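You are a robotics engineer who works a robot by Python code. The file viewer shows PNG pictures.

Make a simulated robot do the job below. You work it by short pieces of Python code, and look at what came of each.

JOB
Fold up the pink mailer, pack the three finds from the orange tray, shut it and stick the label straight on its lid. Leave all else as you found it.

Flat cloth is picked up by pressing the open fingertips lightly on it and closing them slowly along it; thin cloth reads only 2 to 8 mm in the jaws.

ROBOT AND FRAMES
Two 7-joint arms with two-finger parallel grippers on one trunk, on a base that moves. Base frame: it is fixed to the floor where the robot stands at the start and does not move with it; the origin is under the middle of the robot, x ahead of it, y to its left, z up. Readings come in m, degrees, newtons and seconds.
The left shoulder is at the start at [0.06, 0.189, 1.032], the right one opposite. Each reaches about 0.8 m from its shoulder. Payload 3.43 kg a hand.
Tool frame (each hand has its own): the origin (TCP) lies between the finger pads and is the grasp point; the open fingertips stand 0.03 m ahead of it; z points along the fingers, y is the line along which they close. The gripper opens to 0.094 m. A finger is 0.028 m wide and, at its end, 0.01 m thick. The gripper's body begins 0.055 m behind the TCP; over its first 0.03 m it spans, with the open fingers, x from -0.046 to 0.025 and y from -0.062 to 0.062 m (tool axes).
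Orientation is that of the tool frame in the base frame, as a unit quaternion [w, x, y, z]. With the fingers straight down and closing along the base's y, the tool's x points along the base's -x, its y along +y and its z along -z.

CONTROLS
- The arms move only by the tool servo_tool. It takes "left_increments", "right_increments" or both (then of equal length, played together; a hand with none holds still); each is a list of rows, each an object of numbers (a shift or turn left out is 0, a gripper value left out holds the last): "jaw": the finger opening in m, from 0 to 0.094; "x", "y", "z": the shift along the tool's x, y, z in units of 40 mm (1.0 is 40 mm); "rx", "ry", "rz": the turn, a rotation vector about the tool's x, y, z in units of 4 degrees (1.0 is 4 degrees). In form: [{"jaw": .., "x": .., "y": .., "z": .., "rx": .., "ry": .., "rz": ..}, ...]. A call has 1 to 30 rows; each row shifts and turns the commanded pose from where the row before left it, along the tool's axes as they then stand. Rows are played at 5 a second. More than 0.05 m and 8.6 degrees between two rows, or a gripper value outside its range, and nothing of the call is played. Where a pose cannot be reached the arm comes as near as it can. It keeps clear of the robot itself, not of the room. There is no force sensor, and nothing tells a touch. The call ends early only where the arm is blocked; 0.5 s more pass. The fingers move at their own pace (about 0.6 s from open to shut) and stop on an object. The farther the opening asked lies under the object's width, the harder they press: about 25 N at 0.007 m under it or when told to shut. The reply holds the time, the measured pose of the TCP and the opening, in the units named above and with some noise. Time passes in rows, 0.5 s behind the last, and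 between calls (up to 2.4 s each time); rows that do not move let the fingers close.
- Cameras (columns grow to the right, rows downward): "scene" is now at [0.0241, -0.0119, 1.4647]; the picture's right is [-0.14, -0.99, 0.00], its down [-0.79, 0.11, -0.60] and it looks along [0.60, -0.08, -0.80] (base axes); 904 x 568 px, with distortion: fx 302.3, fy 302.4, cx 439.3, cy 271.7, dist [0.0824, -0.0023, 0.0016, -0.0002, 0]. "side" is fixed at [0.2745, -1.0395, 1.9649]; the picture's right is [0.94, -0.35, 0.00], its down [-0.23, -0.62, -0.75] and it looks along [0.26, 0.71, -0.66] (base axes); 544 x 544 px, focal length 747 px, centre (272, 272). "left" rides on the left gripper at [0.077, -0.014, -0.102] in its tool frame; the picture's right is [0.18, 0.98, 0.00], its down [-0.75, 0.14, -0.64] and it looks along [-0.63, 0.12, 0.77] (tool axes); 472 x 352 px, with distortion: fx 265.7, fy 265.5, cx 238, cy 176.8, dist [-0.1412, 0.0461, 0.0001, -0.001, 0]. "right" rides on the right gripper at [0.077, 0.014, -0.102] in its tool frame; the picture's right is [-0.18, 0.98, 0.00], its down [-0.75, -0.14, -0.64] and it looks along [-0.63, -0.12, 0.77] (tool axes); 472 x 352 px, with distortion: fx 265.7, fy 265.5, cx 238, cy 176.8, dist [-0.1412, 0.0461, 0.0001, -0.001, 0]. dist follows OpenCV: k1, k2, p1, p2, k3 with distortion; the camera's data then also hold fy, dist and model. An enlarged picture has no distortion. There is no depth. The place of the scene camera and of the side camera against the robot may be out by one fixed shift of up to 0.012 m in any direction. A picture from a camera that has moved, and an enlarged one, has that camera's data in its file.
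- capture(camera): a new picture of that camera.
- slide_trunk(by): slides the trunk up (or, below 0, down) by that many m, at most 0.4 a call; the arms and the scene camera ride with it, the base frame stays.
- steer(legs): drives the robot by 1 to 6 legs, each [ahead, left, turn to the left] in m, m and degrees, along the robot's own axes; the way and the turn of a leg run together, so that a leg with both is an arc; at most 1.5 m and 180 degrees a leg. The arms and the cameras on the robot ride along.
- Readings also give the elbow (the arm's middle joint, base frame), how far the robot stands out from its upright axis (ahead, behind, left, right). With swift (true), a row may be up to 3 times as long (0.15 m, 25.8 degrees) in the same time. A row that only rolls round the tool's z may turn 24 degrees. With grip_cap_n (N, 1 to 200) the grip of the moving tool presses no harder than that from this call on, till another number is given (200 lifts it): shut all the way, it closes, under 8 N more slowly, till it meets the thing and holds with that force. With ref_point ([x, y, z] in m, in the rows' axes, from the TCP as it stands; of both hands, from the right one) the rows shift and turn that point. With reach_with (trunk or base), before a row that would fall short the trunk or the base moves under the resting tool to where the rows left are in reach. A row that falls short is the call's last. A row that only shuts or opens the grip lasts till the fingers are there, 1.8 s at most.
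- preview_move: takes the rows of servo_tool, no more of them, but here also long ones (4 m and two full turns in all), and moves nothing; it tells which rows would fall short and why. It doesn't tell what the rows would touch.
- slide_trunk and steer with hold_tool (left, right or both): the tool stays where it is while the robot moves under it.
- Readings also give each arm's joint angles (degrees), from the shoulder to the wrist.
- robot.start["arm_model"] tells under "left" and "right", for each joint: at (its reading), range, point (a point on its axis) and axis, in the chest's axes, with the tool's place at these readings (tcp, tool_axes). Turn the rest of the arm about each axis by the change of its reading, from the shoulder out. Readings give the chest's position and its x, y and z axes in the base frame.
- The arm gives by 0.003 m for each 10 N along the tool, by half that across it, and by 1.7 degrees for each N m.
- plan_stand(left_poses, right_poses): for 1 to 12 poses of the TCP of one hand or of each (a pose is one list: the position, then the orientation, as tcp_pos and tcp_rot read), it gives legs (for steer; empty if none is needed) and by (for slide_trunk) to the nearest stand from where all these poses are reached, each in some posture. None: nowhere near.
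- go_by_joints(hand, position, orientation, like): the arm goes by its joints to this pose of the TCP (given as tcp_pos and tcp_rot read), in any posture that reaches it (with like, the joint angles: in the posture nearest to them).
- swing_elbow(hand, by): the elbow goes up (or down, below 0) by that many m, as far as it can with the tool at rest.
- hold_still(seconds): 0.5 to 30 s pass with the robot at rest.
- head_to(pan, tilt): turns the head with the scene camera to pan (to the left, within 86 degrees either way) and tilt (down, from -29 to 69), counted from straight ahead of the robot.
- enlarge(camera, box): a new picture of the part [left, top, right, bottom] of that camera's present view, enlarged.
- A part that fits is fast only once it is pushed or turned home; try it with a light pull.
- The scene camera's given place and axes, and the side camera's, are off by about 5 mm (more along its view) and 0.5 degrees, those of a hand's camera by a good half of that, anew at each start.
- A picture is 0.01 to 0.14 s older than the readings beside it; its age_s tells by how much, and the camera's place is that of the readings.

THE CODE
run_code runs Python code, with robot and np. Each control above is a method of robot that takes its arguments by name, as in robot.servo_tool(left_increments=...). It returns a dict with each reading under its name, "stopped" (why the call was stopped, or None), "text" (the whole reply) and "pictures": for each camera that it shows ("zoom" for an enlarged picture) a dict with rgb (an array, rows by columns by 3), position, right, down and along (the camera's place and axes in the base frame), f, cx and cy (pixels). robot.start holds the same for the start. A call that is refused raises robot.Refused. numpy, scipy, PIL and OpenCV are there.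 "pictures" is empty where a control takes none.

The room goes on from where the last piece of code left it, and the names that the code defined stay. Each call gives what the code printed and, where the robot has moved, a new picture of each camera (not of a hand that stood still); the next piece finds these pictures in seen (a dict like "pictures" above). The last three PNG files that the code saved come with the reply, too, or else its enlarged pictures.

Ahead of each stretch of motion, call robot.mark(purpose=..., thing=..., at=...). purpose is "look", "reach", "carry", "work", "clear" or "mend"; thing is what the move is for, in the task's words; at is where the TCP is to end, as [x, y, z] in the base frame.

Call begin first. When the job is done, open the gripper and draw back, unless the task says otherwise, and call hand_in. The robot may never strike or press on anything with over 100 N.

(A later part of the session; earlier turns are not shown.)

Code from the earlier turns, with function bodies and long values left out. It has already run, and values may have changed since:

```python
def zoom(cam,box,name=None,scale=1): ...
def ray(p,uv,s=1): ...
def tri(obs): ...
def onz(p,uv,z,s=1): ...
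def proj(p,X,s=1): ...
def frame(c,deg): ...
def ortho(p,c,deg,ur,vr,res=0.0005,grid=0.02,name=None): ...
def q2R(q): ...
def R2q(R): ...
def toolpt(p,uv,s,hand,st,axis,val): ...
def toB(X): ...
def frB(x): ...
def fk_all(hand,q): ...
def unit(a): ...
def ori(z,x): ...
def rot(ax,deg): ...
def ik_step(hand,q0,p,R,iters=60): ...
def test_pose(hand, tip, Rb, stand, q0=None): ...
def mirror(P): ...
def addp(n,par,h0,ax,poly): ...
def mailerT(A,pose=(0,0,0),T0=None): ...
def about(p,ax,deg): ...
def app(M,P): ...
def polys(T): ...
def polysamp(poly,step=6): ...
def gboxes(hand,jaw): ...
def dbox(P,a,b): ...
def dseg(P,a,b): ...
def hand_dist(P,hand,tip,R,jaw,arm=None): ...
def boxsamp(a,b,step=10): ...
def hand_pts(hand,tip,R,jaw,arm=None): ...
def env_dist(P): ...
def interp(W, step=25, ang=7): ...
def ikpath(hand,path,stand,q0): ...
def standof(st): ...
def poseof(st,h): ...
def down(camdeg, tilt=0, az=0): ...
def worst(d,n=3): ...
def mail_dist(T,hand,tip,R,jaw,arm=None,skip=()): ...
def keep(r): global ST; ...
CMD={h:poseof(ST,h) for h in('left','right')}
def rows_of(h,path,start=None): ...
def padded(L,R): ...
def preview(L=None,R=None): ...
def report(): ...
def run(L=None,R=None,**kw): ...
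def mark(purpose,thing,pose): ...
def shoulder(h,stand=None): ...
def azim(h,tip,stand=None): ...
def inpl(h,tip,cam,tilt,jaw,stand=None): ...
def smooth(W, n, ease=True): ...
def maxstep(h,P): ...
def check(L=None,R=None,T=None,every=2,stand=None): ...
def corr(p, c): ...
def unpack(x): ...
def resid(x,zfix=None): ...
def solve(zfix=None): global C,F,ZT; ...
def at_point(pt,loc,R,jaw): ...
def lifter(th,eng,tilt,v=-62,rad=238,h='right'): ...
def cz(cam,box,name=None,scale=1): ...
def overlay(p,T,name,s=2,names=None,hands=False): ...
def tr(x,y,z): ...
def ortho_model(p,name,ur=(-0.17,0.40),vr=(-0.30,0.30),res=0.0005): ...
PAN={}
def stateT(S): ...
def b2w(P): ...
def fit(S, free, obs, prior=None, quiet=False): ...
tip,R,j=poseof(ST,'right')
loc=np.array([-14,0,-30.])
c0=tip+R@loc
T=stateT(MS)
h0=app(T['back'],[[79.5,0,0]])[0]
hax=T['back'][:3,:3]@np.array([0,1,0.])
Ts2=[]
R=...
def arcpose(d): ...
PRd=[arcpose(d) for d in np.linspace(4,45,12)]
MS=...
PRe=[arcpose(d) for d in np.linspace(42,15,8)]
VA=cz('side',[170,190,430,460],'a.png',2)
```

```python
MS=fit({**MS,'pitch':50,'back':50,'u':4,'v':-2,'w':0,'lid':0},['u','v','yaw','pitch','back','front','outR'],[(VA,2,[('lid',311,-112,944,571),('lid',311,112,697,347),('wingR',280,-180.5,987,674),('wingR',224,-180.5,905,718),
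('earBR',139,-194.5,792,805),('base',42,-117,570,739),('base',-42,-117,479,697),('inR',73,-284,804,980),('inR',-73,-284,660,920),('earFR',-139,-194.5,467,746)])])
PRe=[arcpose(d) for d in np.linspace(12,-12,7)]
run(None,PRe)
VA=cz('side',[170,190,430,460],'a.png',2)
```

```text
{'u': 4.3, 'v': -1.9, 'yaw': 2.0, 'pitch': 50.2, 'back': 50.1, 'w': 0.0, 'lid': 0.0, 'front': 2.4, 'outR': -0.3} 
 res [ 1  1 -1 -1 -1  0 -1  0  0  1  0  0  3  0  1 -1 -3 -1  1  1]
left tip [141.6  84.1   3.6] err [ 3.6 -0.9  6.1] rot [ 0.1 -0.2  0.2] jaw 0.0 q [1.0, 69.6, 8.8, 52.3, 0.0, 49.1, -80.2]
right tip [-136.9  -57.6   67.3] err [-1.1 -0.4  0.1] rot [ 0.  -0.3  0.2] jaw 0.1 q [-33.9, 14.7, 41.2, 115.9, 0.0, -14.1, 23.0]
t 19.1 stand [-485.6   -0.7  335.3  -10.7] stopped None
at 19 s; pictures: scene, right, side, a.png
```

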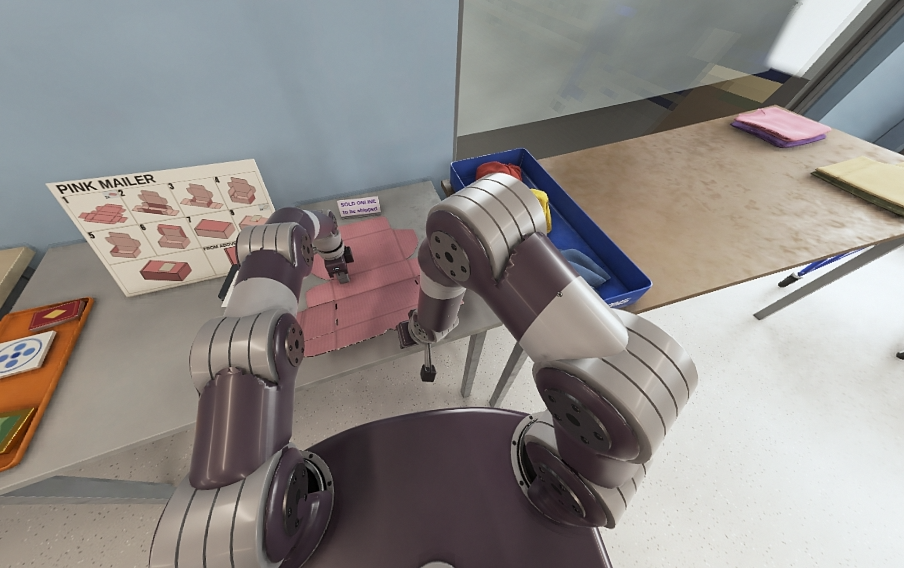

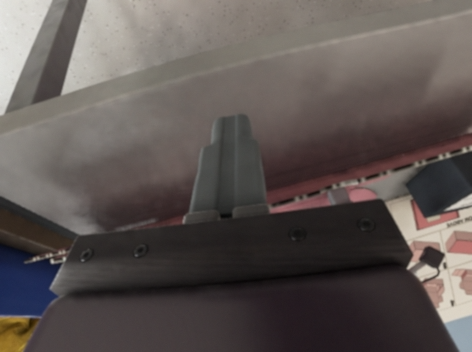

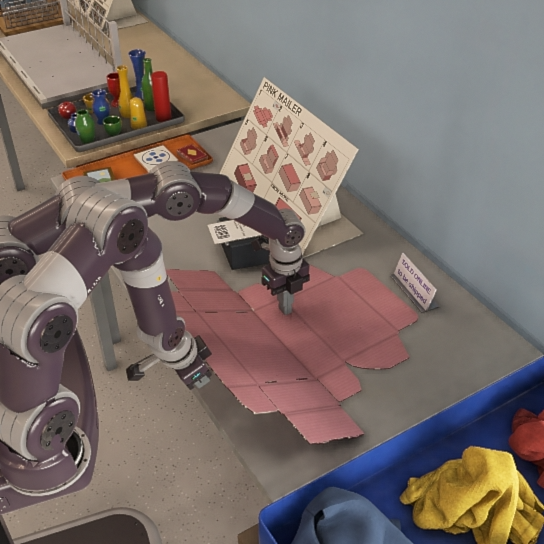

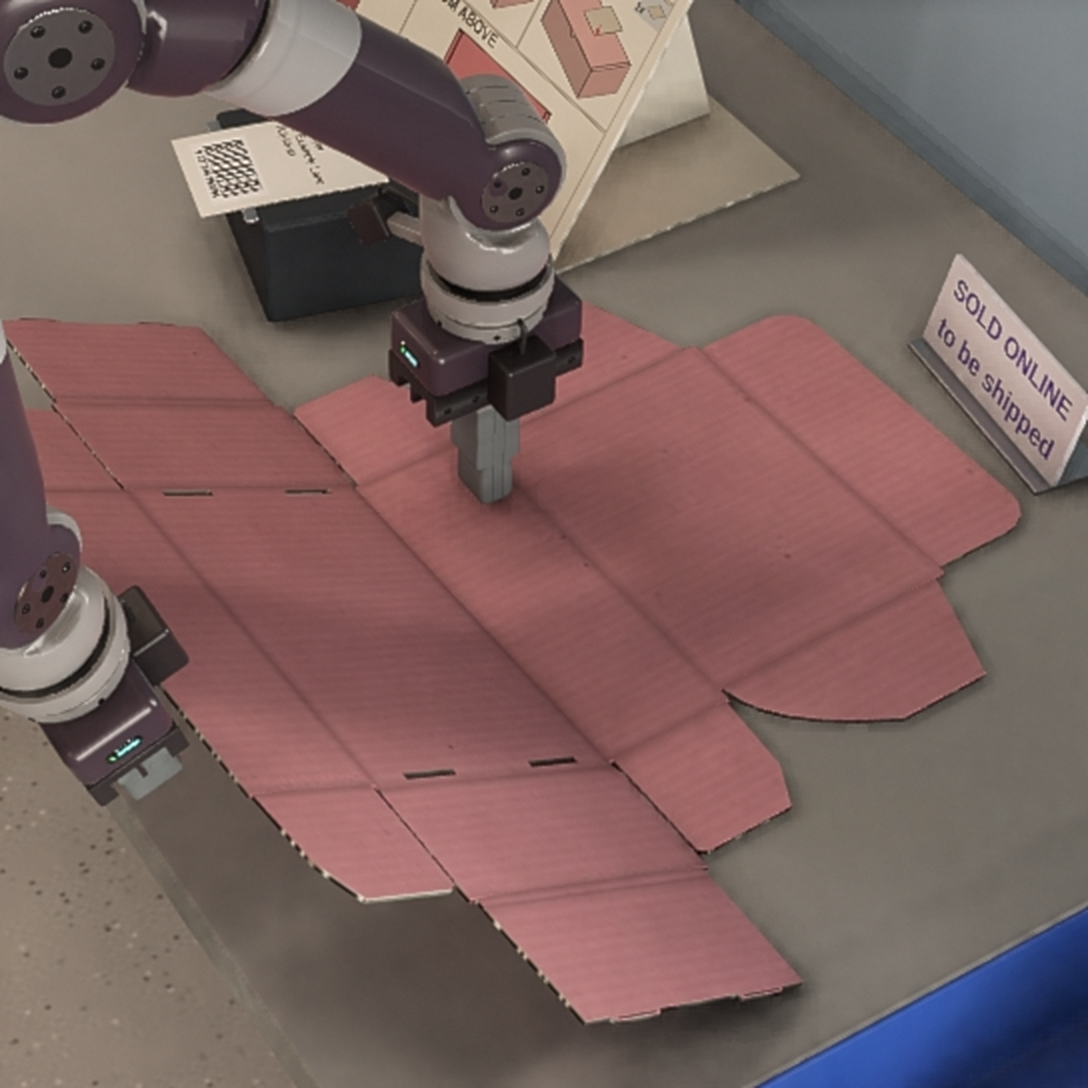

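```python
MS=fit({**MS,'pitch':25,'back':25},['u','v','yaw','pitch','back','front','outR'],[(VA,2,[('lid',311,-112,944,571),('lid',311,112,697,347),('wingR',280,-180.5,987,674),('wingR',224,-180.5,905,718),
('earBR',139,-194.5,792,805),('base',42,-117,552,762),('base',-42,-117,429,774),('base',42,117,307,491),('base',-42,117,187,493),('inR',73,-284,803,983),('inR',-73,-284,584,1021),('earFR',-139,-194.5,362,898),('front',-157,-121,254,797)])])
T=stateT(MS);tip,R,j=poseof(ST,'right')
e=app(T['front'],[[-157,-62,0]])[0];print(e,R.T@(e-tip))
zoom('side',[170,345,230,405],'a.png',1.5);
```

```text
{'u': 4.1, 'v': -1.8, 'yaw': 2.1, 'pitch': 27.5, 'back': 27.4, 'w': 0.0, 'lid': 0.0, 'front': 1.2, 'outR': -0.2} 
 res [ 1  1 -1 -1 -2 -1 -2  0 -1  0  1  0  0  0  3  1  1  1 -1 -1  0  1  3  1 -5 -2]
[-123.0324  -68.4402  111.9543] [-28.8102  -4.5197 -38.0628]
at 19 s; pictures: a.png
```

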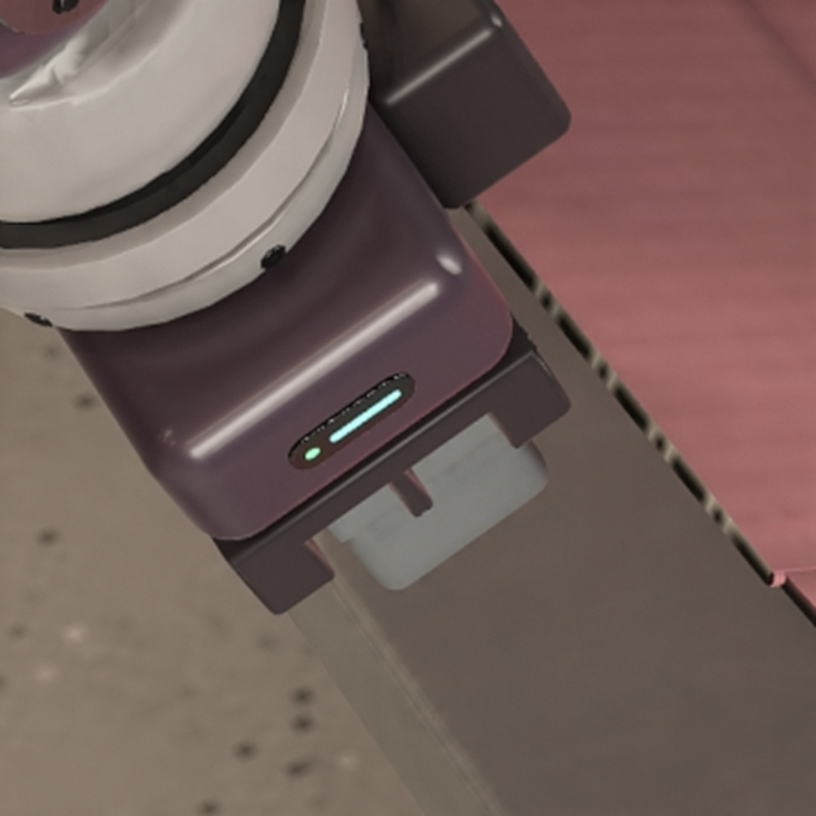

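```python
MF={**MS,'pitch':0,'back':27,'front':0}
def hinge(S,n):
    T=stateT(S);p=PAN[n];M=T[p['par']]
    return app(M,[p['h0']])[0],M[:3,:3]@p['ax']
def frontpush(S,a,v=-62,tilt=26,eng=24,h='right'):
    T=stateT({**S,'front':a});t=np.array([-140,v,30.])
    for _ in range(3):
        R=down(180+S['yaw'],tilt,azim(h,t));sl=np.degrees(np.arctan2(-R[2,2],R[0,2]))
        if a<sl: c=app(T['front'],[[-157,v,-1.3]])[0];l=np.array([-15,0,-eng])
        else: c=app(T['front'],[[-157+eng,v,-1.3]])[0];l=np.array([-15,0,0.])
        t=c-R@l
    return (t,R,0)
pw=frontpush(MF,35,eng=26);print(pw[0])
CMD['left']=(CMD['left'][0],CMD['left'][1],0)
Dn=down(90)
PLf=smooth([CMD['left'],(np.array([136,84,22.]),Dn,0),(np.array([100,82,46.]),Dn,0),(np.array([55,80,40.]),Dn,0),(np.array([45,80,22.]),Dn,0)],10)+interp([(np.array([45,80,22.]),Dn,0),(np.array([41,80,-2.]),Dn,0,4)])
PRf=smooth([CMD['right'],(np.array([-146,-57,40.]),pw[1],0),pw],7)
Ts=[stateT(MS)]*10+[stateT({**MS,'pitch':p,'front':max(0,(13-p)*35/13)}) for p in np.linspace(24,0,len(PLf)-10)]
check(PLf,PRf,Ts,2);
```

```text
[-140.3871  -64.6123   15.153 ]
left maxstep (np.float64(23.0), np.float64(0.0))
right maxstep (np.float64(12.1), np.float64(1.7))
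 0 | L [  1  70   6  55   0  49 -80] e0 table:4 back/f-:3 lid/f+:10 | R [-34  16  42 116   0 -15  23] e0 table:59 front/F+:16 earFR/body:40 | hh elb:166
 2 | L [  1  69   3  60   0  49 -80] e0 table:25 back/f-:23 lid/f+:26 | R [-35  18  45 116   2 -23  21] e0 table:45 front/F+:31 earFR/body:36 | hh elb:177
 4 | L [  0  59   4  74   0  42 -79] e0 table:46 base/f-:44 back/f-:45 | R [-34  22  47 113   1 -28  21] e0 table:25 front/bbox:22 earFR/body:34 | hh elb:168
 6 | L [ -1  53   8  85   0  34 -78] e0 table:42 base/f-:22 outL/f-:36 | R [-33  24  48 112   0 -29  20] e0 table:14 front/bbox:14 earFR/bbox:28 | hh elb:160
 8 | L [ -1  53   9  88   0  31 -78] e0 table:29 base/f-:4 outL/f-:29 | R [-33  24  48 112   0 -29  20] e0 table:14 front/bbox:14 earFR/bbox:28 | hh elb:158
10 | L [ -1  54   9  88   0  29 -78] e0 table:19 base/f-:-1 outL/f-:28 | R [-33  24  48 112   0 -29  20] e0 table:14 front/bbox:19 earFR/body:23 | hh elb:158
12 | L [ -2  55   9  88   0  28 -78] e0 table:12 base/f-:-2 outL/f-:28 | R [-33  24  48 112   0 -29  20] e0 table:14 front/F+:6 earFR/body:30 | hh elb:159
14 | L [ -2  56   9  88   0  28 -78] e0 table:5 base/f-:-3 back/f+:28 | R [-33  24  47 112   0 -29  20] e0 table:14 front/F+:-2 earFR/F-:42 | hh elb:158
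16 | L [ -2  57   9  88   0  27 -78] e0 table:-2 base/f+:-3 outL/f-:28 | R [-33  24  47 112   0 -29  20] e0 table:14 front/F+:2 earFR/F-:44 | hh elb:159
at 19 s; pictures: none, as the robot has not moved
```

```python
mark('work','pink mailer: press the base flat',PLf[-1])
run(PLf,PRf)
VA=cz('side',[150,190,430,480],'a.png',2)
```

```text
left tip [43.2 79.3  8.2] err [ 2.2 -0.7 10.2] rot [0.  0.  0.5] jaw 0.0 q [-1.7, 48.3, 22.8, 78.9, 0.1, 30.0, -77.3]
right tip [-143.5  -63.4   13.3] err [-3.1  1.2 -1.8] rot [-0.2 -0.   0.2] jaw 0.1 q [-33.3, 22.7, 49.1, 111.4, 0.5, -29.2, 19.9]
t 22.8 stand [-484.7    1.   335.8  -10.6] stopped None
at 23 s; pictures: scene, right, left, side, a.png
```

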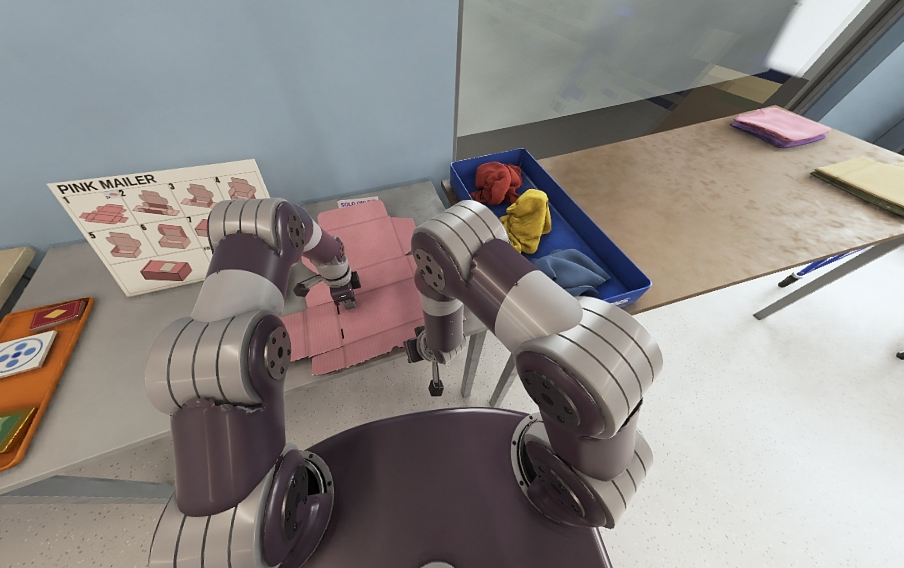

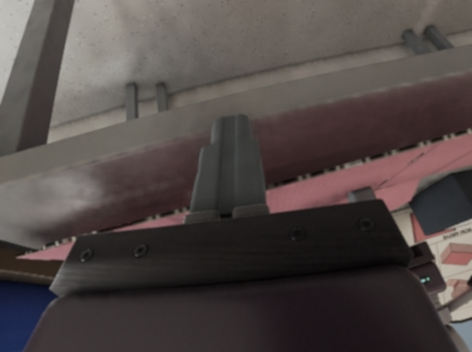

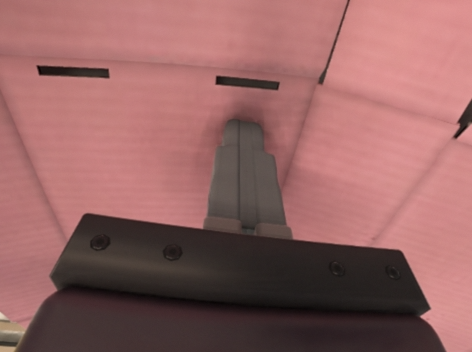

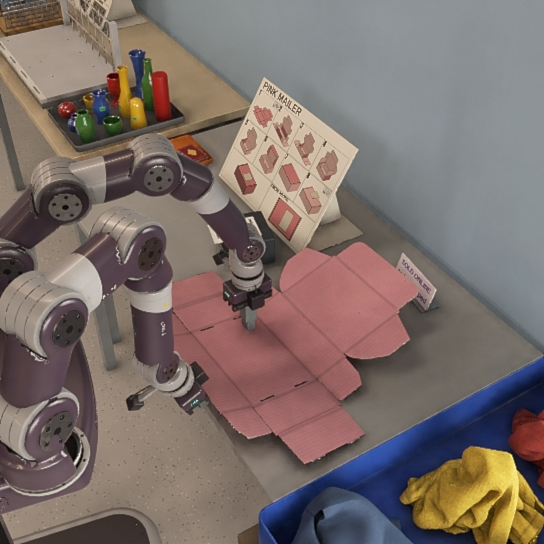

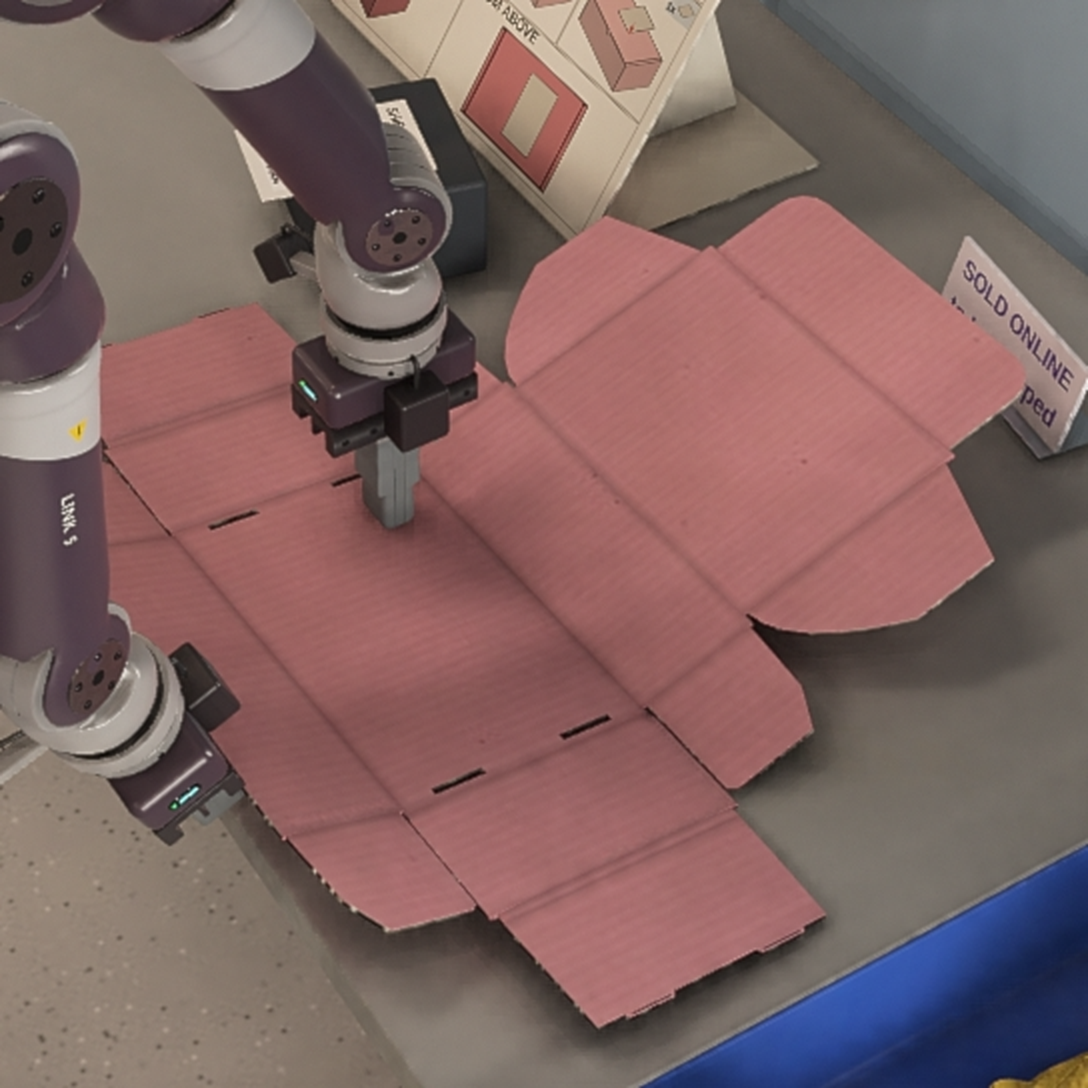

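```python
MS=fit({**MS,'pitch':8,'back':27,'front':10},['u','v','yaw','pitch','back','front','lid','outR'],[(VA,2,[('lid',311,-112,954,457),('lid',311,112,714,246),('wingR',280,-180.5,994,560),('wingR',224,-180.5,918,617),('wingL',280,180.5,605,215),
('earBR',139,-194.5,814,732),('base',42,-117,585,728),('base',-42,-117,458,781),('base',-42,117,233,520),('inR',73,-284,826,915),('inR',-73,-284,597,1026),('earFR',-139,-194.5,386,929),('front',-157,-121,284,838),('inL',73,284,257,305)])])
T=stateT(MS);tip,R,j=poseof(ST,'right')
e=app(T['front'],[[-157,-62,0]])[0];print(e,R.T@(e-tip))
print(app(np.linalg.inv(T['base']),[poseof(ST,'left')[0]]))
```

```text
{'u': 4.2, 'v': -2.8, 'yaw': 2.7, 'pitch': 7.9, 'back': 23.6, 'w': 0.0, 'lid': 1.1, 'front': 14.5, 'outR': 0.1} 
 res [-1 -2 -2  0 -1 -1 -2  3  3  2 -1 -2  1 -1  0  0  1 -1 -1 -1  0  0  3  1 -2 -1  1  5]
[-142.4817  -71.7327   52.4436] [-16.9967  -2.4784 -36.1388]
[[42.2579 80.1931  1.8296]]
at 23 s; pictures: none, as the robot has not moved
```

```python
MF={**MS,'pitch':0,'back':24,'front':0}
Dn=down(92.7)
PLg=smooth([CMD['left'],(np.array([42,76,24.]),Dn,10),(np.array([38,40,48.]),Dn,40),(np.array([35,-25,48.]),Dn,56),(np.array([35,-42,24.]),Dn,56)],11)+interp([(np.array([35,-42,24.]),Dn,56),(np.array([34,-42,-3.5]),Dn,56,4)])
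pw=frontpush(MF,41,eng=28);print(pw[0],CMD['right'][0])
PRg=[CMD['right']]*(len(PLg)-4)+interp([CMD['right'],(*pw,2.5)])[-4:]
As=np.r_[np.arange(47,136,6.3)]
PRh=[frontpush(MF,a,eng=28) for a in As]
check(PLg+[PLg[-1]]*len(PRh),PRg+PRh,[stateT({**MS,'pitch':12})]*(len(PLg)-1)+[stateT({**MF,'front':a}) for a in np.r_[41,As]],3);print(len(PLg),len(PRg))
preview(PLg+[PLg[-1]]*len(PRh),PRg+PRh);
```

```text
[-133.8526  -66.9084   19.772 ] [-140.3871  -64.6123   15.153 ]
left maxstep (np.float64(24.5), np.float64(1.1))
right maxstep (np.float64(8.8), np.float64(0.4))
 0 | L [ -2  49  23  79   0  29 -77] e0 table:5 base/f-:-5 back/f+:27 | R [-33  23  49 111   0 -29  20] e0 table:14 front/F+:10 earFR/body:29 | hh elb:157
 3 | L [ -4  45  20  82   0  33 -72] e0 table:40 base/f-:25 back/f+:42 | R [-33  23  49 111   0 -29  20] e0 table:14 front/F+:10 earFR/body:29 | hh elb:144
 6 | L [-13  49  15  80   0  36 -64] e0 table:48 base/f-:28 back/f+:48 | R [-33  23  49 111   0 -29  20] e0 table:14 front/F+:10 earFR/body:29 | hh elb:105
 9 | L [-16  54  12  77   0  37 -61] e0 table:31 base/f-:11 back/f+:32 | R [-33  23  48 112   0 -29  20] e0 table:14 front/F+:10 earFR/body:29 | hh elb:89
12 | L [-16  57  10  77   0  36 -60] e0 table:16 base/f-:-3 back/f+:20 | R [-33  24  48 112   0 -29  20] e0 table:14 front/F+:10 earFR/body:29 | hh elb:87
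15 | L [-16  59   9  77   0  34 -60] e0 table:4 base/f-:-4 back/f+:14 | R [-32  23  48 112   0 -29  20] e0 table:16 front/F+:6 earFR/body:30 | hh elb:89
18 | L [-16  61   8  77   0  34 -60] e0 table:-4 base/f-:-3 back/f+:14 | R [-32  23  46 112   0 -27  19] e0 table:19 front/F+:2 earFR/F-:44 | hh elb:89
21 | L [-16  62   7  78   0  33 -60] e0 table:-4 base/f-:-3 back/f+:14 | R [-30  22  43 111   0 -22  17] e0 table:33 front/f+:2 earFR/F-:40 | hh body:83
24 | L [-16  62   6  79   0  33 -60] e0 table:-4 base/f-:-3 back/f+:14 | R [-30  23  41 109   0 -19  16] e0 table:37 front/f-:2 earFR/F-:42 | hh body:67
27 | L [-16  62   5  79   0  33 -60] e0 table:-4 base/f-:-3 back/f+:14 | R [-29  25  39 106   0 -17  16] e0 table:36 front/f-:2 base/f-:38 | hh body:52
30 | L [-16  63   5  80   0  33 -60] e0 table:-4 base/f-:-3 back/f+:14 | R [-28  28  38 103   0 -15  15] e0 table:30 front/f-:2 base/f-:29 | hh body:40
32 | L [-16  63   4  80   0  33 -60] e0 table:-4 base/f-:-3 front/F-:9 | R [-28  30  38 101   0 -15  15] e0 table:24 front/f-:1 base/f-:23 | hh body:31
18 18
PREVIEW every row is in reach
at 23 s; pictures: scene, side
```

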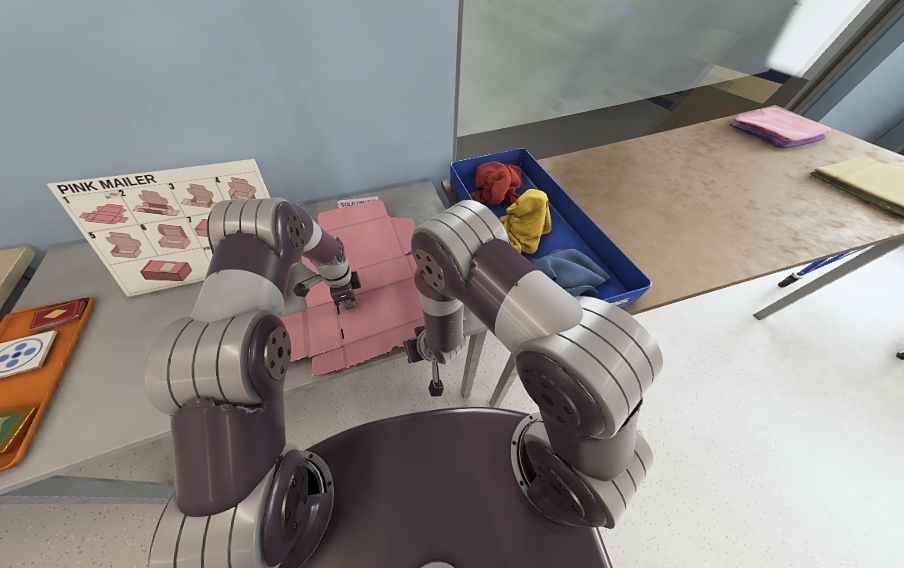

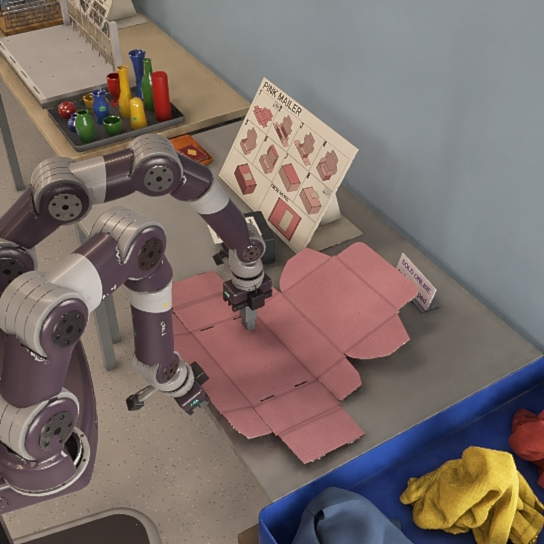

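```python
PLg=smooth([CMD['left'],(np.array([42,76,24.]),Dn,10),(np.array([41,40,44.]),Dn,32),(np.array([41,-28,44.]),Dn,42),(np.array([41,-48,22.]),Dn,42)],11)+interp([(np.array([41,-48,22.]),Dn,42),(np.array([40,-48,-4.]),Dn,42,4)])
PRg=[CMD['right']]*(len(PLg)-4)+interp([CMD['right'],(*pw,2.5)])[-4:]
mark('reach','pink mailer: hold the base down',PLg[-1])
run(PLg,PRg)
VA=cz('side',[150,190,430,480],'a.png',2)
```

```text
left tip [ 41.2 -49.3   3.5] err [ 1.2 -1.3  7.5] rot [0.  0.  0.3] jaw 42.2 q [-16.7, 56.8, 18.0, 67.6, 0.0, 37.6, -59.6]
right tip [-137.1  -67.6   19.1] err [-3.3 -0.7 -0.6] rot [ 0.2  0.1 -0.1] jaw 0.1 q [-32.3, 22.2, 48.5, 111.5, 0.0, -28.1, 19.2]
t 26.9 stand [-484.3    1.1  335.7  -10.7] stopped None
at 27 s; pictures: scene, right, left, side, a.png
```

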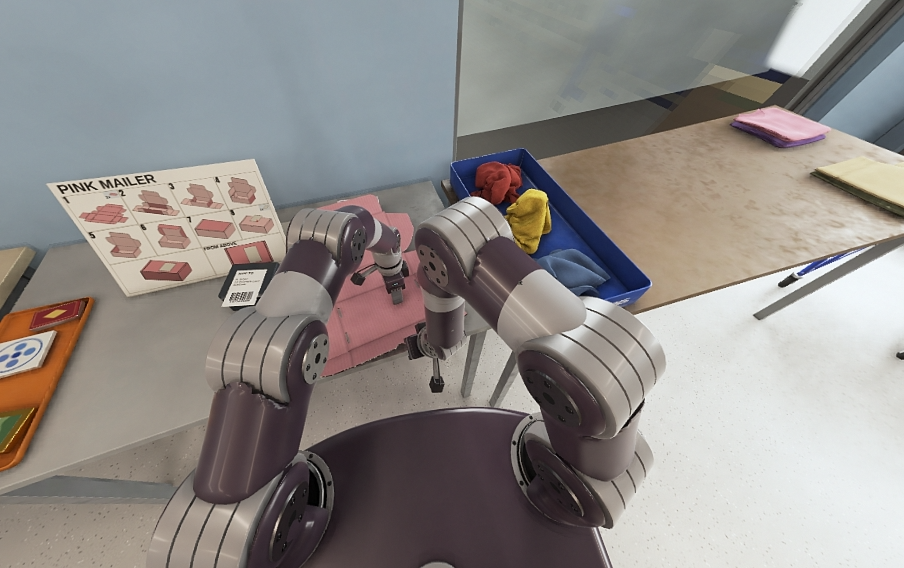

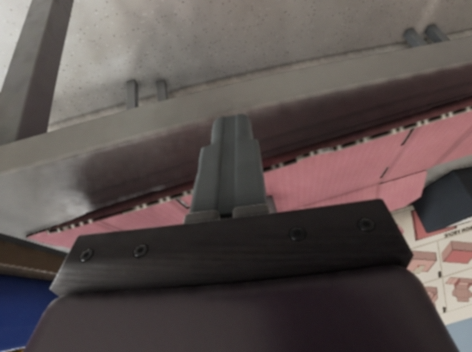

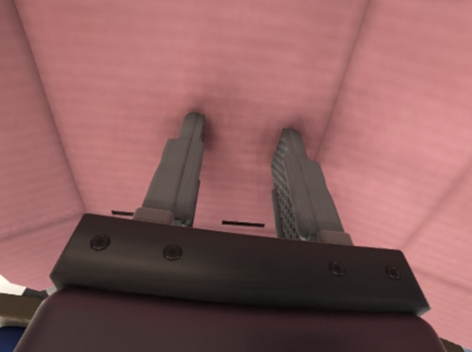

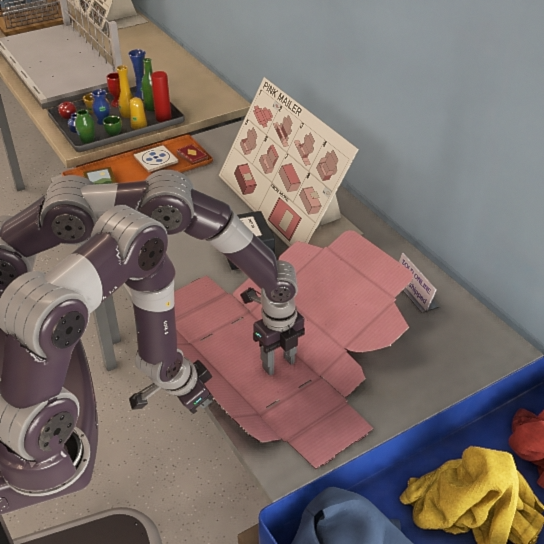

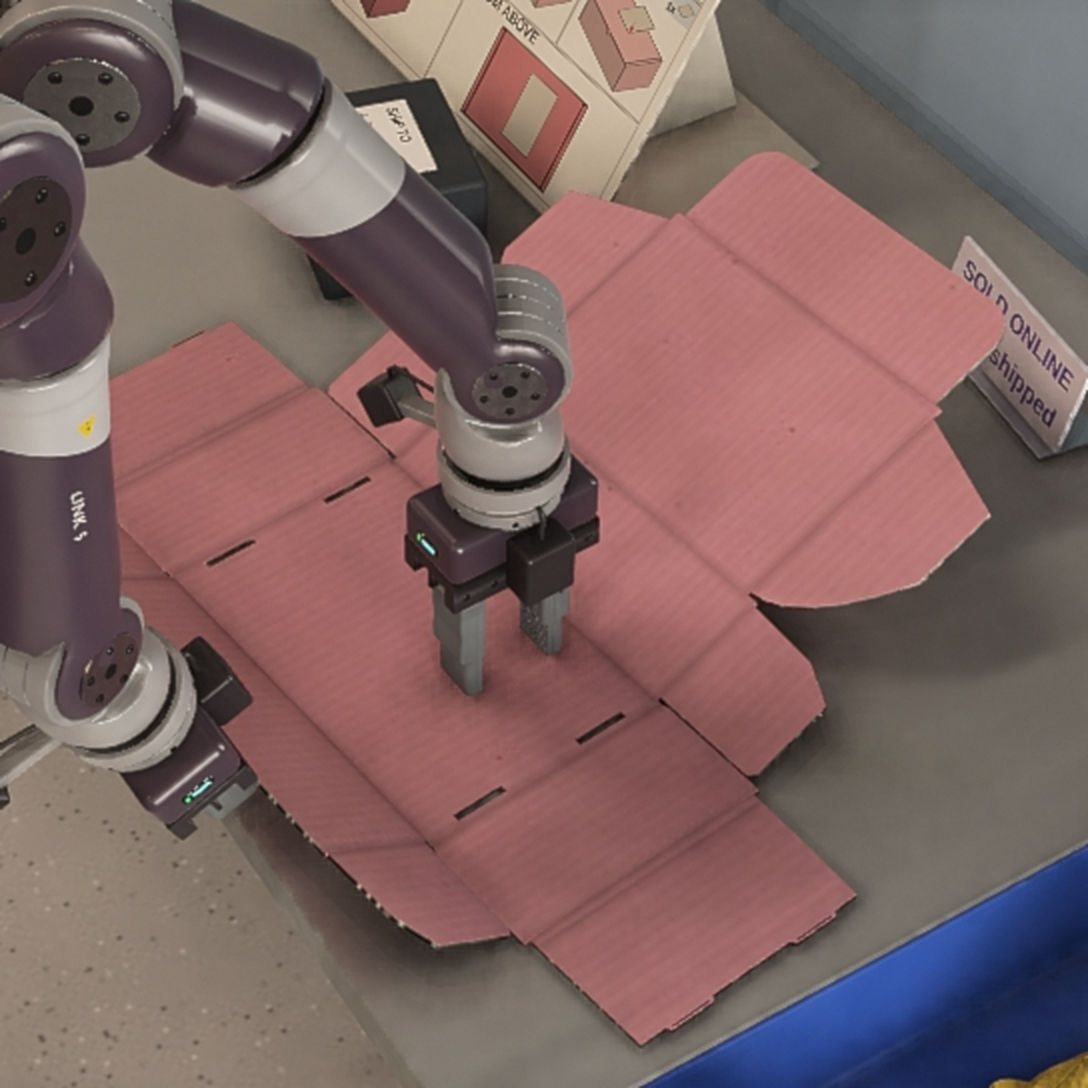

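```python
MS=fit({**MS,'pitch':0,'back':24,'front':35,'yaw':6},['u','v','yaw','pitch','back','front','lid'],[(VA,2,[('lid',311,-112,940,412),('lid',311,112,682,213),('wingR',280,-180.5,990,516),('wingR',224,-180.5,924,581),('wingL',280,180.5,571,191),
('earBR',139,-194.5,826,706),('base',42,-117,600,728),('base',-42,-117,479,803),('base',-42,117,231,552),('base',42,117,347,490),('inR',73,-284,857,895),('inR',-73,-284,641,1044),('earFR',-139,-194.5,433,945),('front',-157,-121,329,855),('inL',73,284,232,321)])])
T=stateT(MS);tip,R,j=poseof(ST,'right')
for v in (-50,-60,-70):
    e=app(T['front'],[[-157,v,0]])[0];print(e,R.T@(e-tip))
print(app(np.linalg.inv(T['base']),[poseof(ST,'left')[0]]))
print(polys(T)['inR'].min(0))
```

```text
{'u': 6.1, 'v': -7.5, 'yaw': 6.7, 'pitch': 0.1, 'back': 22.9, 'w': 0.0, 'lid': -1.1, 'front': 32.4, 'outR': 0.1} 
 res [ 0 -2 -2  2  0 -1 -6  2  1  2  0 -1  1  0  1  0  1  1  2 -1 -1  0 -1  0  5  1 -4 -1  1  2]
[-131.8934  -74.1054   43.2027] [-14.668   -3.3022 -20.5677]
[-130.7217  -84.0365   43.2027] [-15.649  -13.1893 -21.7009]
[-129.55    -93.9676   43.2027] [-16.63   -23.0763 -22.834 ]
[[ 29.9166 -45.638    2.1092]]
[ -46.0249 -299.5547    1.5048]
at 27 s; pictures: none, as the robot has not moved
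```

```python
MF={**MS,'pitch':0}
As=np.linspace(39,138,17)
PRh=[frontpush(MF,a,v=-50,eng=20) for a in As]
# keep the finger's yaw change gradual
check(None,PRh,[stateT({**MF,'front':a}) for a in As],4)
mark('work','pink mailer: fold the front wall',PRh[-1])
run(None,PRh)
VA=cz('side',[170,250,400,480],'a.png',2)
```

```text
right maxstep (np.float64(8.4), np.float64(4.1))
 0 | L base/f-:-4 back/f+:19 | R [-31  22  48 112   0 -27  14] e0 table:19 front/f+:2 earFR/F-:56 | hh elb:90
 4 | L base/f-:-4 back/f+:19 | R [-30  21  43 111   0 -21  13] e0 table:39 front/f+:2 earFR/F-:56 | hh elb:83
 8 | L base/f-:-4 back/f+:19 | R [-29  23  40 108   0 -17  12] e0 table:45 front/f+:3 base/f-:52 | hh body:60
12 | L base/f-:-4 back/f+:19 | R [-29  26  38 104   0 -14  11] e0 table:41 front/f-:3 base/f-:40 | hh body:40
16 | L base/f-:-4 front/F-:14 | R [-28  31  37  99   0 -12  11] e0 table:27 front/f-:2 base/f-:26 | hh body:23
left tip [ 41.4 -49.5   3.5] err [ 1.4 -1.5  7.5] rot [-0.1 -0.1  0.3] jaw 42.2 q [-16.7, 56.7, 18.0, 67.7, 0.0, 37.6, -59.5]
right tip [-40.9 -62.6  36.7] err [-2.   0.2  2.4] rot [-0.   0.  -0.4] jaw 0.1 q [-28.5, 29.3, 38.4, 97.9, 1.8, -11.4, 9.6]
t 30.7 stand [-483.9   -0.9  335.8  -10.7] stopped None
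at 31 s; pictures: scene, right, side, a.png
```

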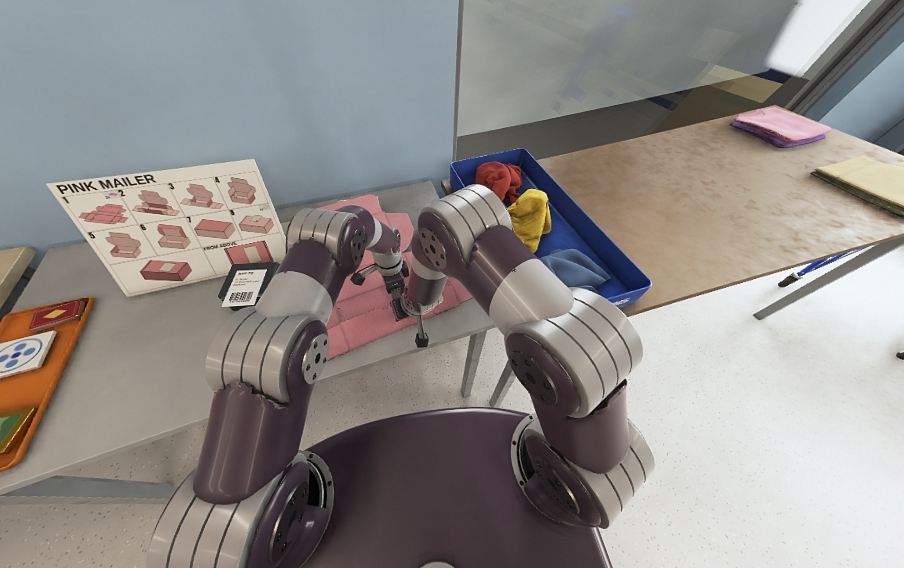

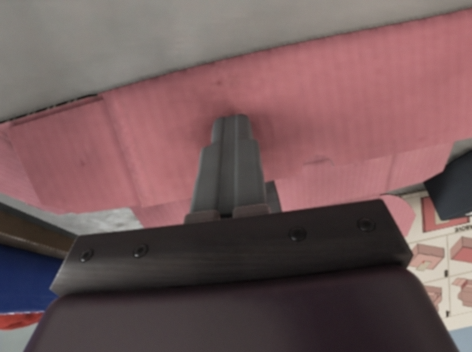

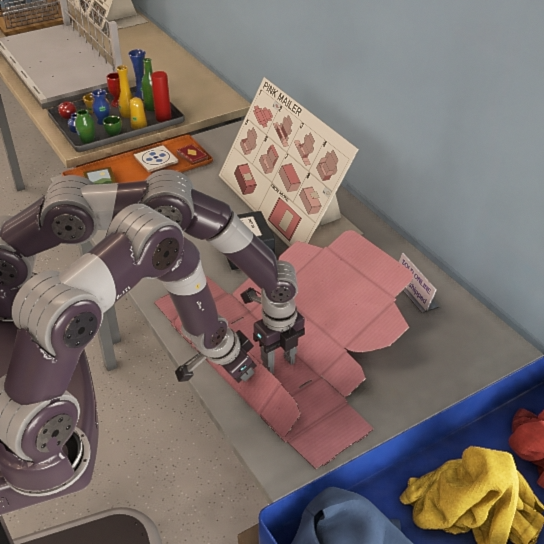

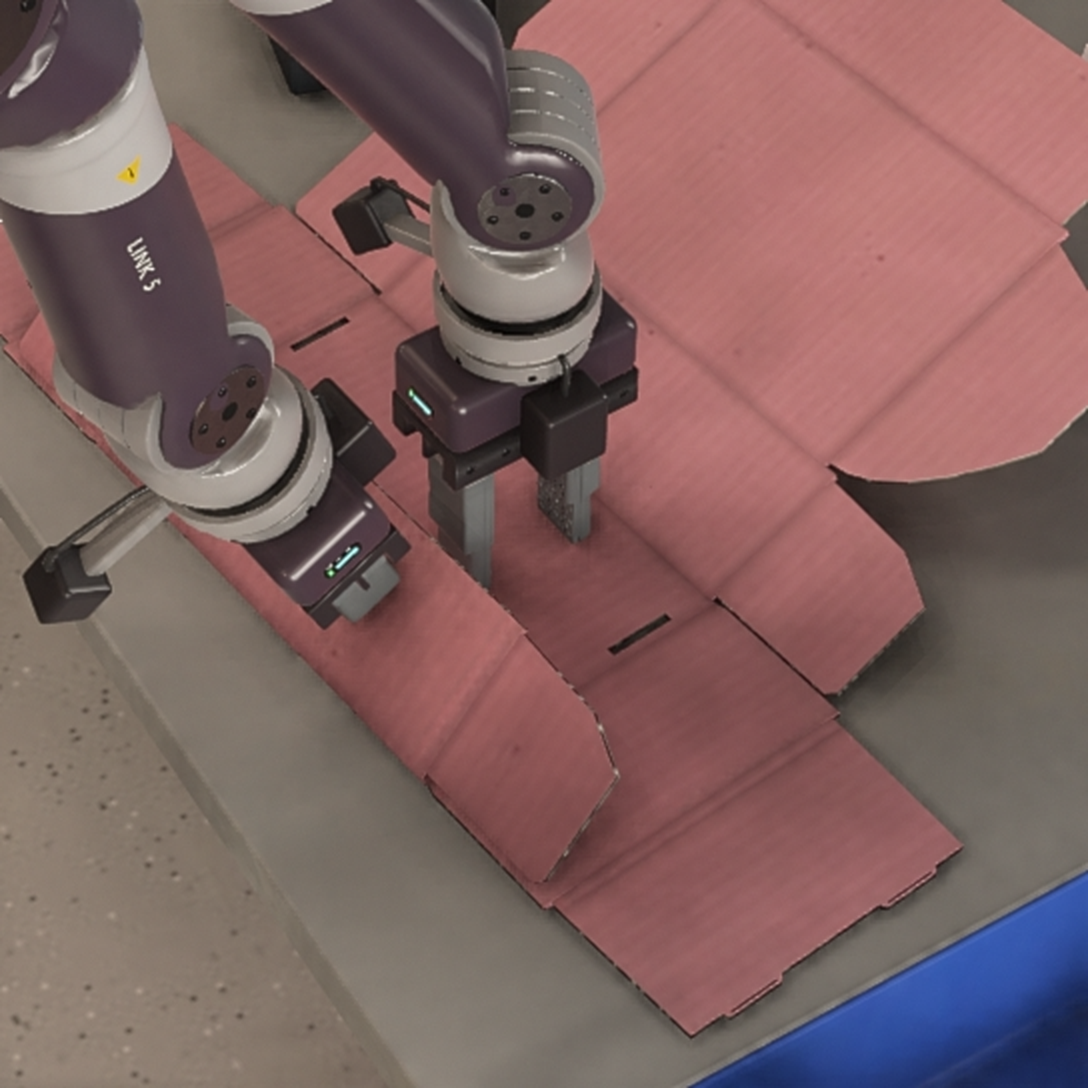

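```python
MS=fit({**MS,'front':135},['u','v','yaw','front'],[(VA,2,[('base',42,-117,640,634),('base',42,117,320,333),('inR',73,-284,962,848),('inR',-73,-284,692,1035),('earFR',-139,-194.5,616,775),('front',-157,-121,525,632)])])
PRi=[frontpush(MF,a,v=-50,eng=20) for a in np.linspace(131,66,9)]
mark('clear','pink mailer: let the front wall spring back',PRi[-1])
run(None,PRi)
VA=cz('side',[170,250,400,480],'a.png',2)
```

```text
{'u': 5.7, 'v': -8.3, 'yaw': 6.9, 'pitch': 0.1, 'back': 22.9, 'w': 0.0, 'lid': -1.1, 'front': 133.7, 'outR': 0.1} 
 res [ 1  1  1  2  0 -3 -1 -1 -1  3  0 -1]
left tip [ 41.4 -49.4   3.5] err [ 1.4 -1.4  7.5] rot [0.  0.  0.3] jaw 42.2 q [-16.7, 56.7, 18.0, 67.7, 0.0, 37.6, -59.5]
right tip [-105.9  -70.7   50.5] err [-1.  -0.1  3.6] rot [ 0.1 -0.2 -0.2] jaw 0.1 q [-30.2, 19.2, 44.1, 110.7, 0.3, -20.3, 12.8]
t 33.0 stand [-483.7   -0.8  335.8  -10.7] stopped None
at 33 s; pictures: scene, right, side, a.png
```

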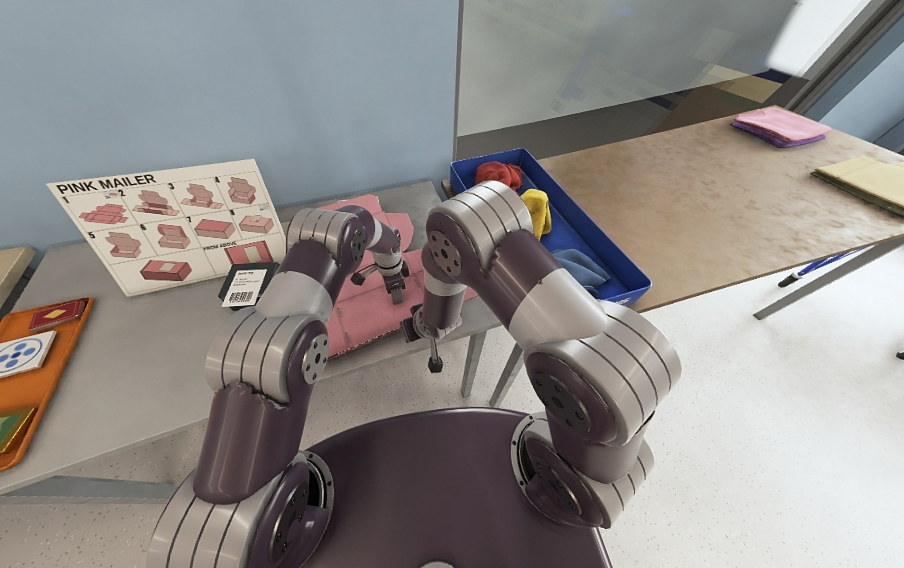

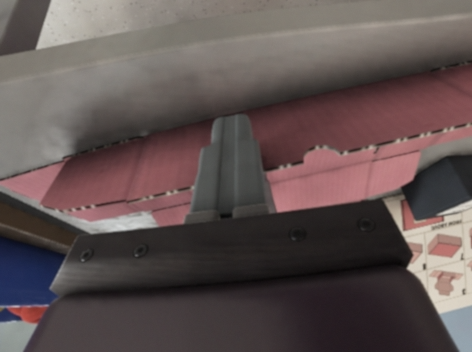

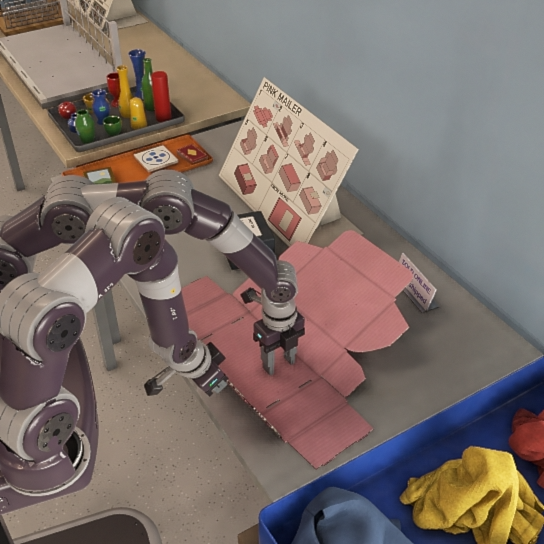

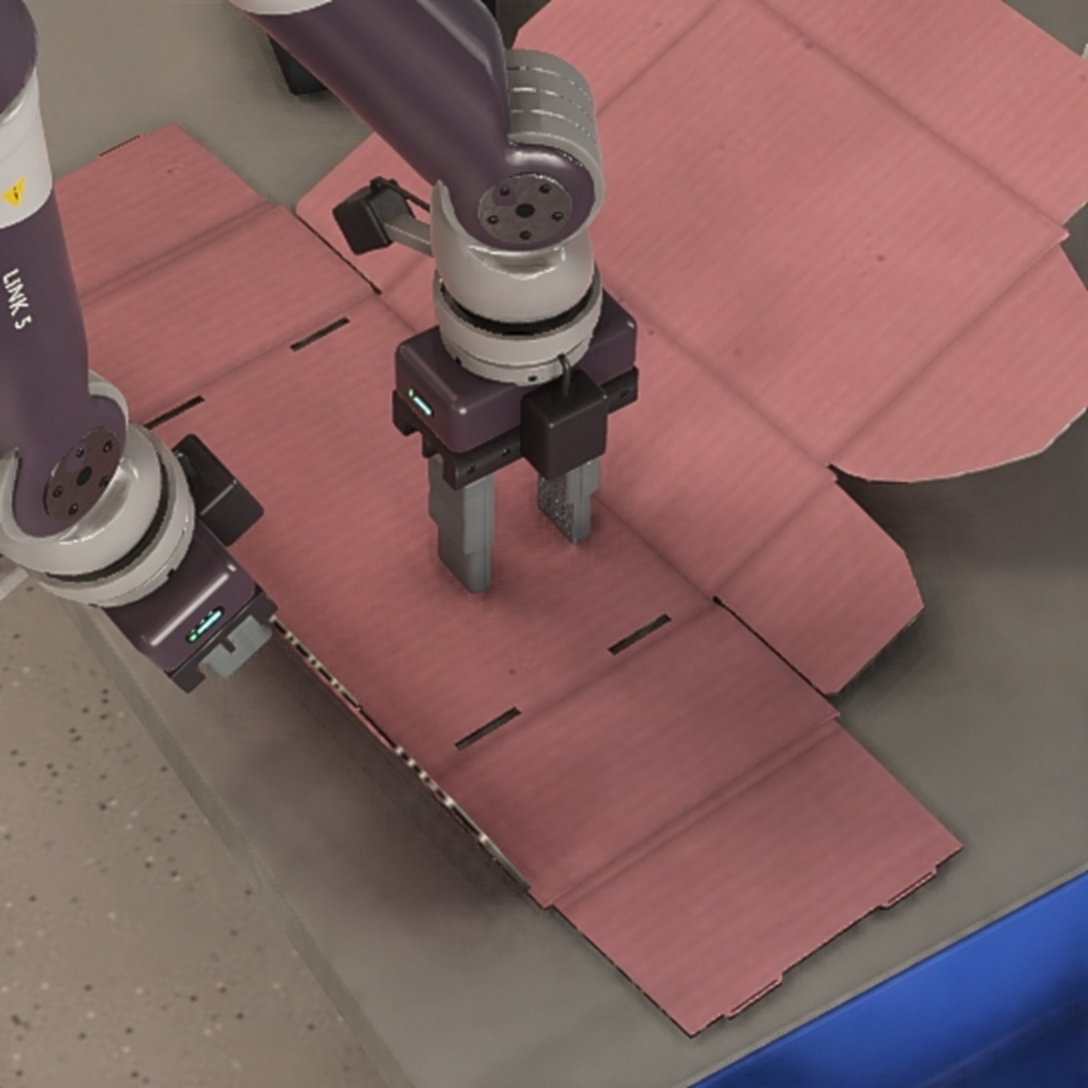

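```python
MS=fit({**MS,'front':63},['front'],[(VA,2,[('earFR',-139,-194.5,488,843),('front',-157,-121,358,706)])])
PRi=[frontpush(MF,a,v=-50,eng=20) for a in np.linspace(59,36,4)]
run(None,PRi)
VA=cz('side',[170,250,400,480],'a.png',2)
```

```text
{'u': 5.7, 'v': -8.3, 'yaw': 6.9, 'pitch': 0.1, 'back': 22.9, 'w': 0.0, 'lid': -1.1, 'front': 65.8, 'outR': 0.1} 
 res [-1 -2  1  1]
left tip [ 41.4 -49.4   3.5] err [ 1.4 -1.4  7.5] rot [0.  0.  0.3] jaw 42.2 q [-16.7, 56.7, 18.0, 67.7, 0.0, 37.6, -59.6]
right tip [-136.8  -71.4   22.7] err [-1.5  0.6  1.2] rot [ 0.1 -0.2 -0.4] jaw 0.1 q [-31.9, 21.0, 48.8, 111.9, 0.5, -27.9, 14.4]
t 34.9 stand [-483.8   -0.8  335.8  -10.7] stopped None
at 35 s; pictures: scene, right, side, a.png
```

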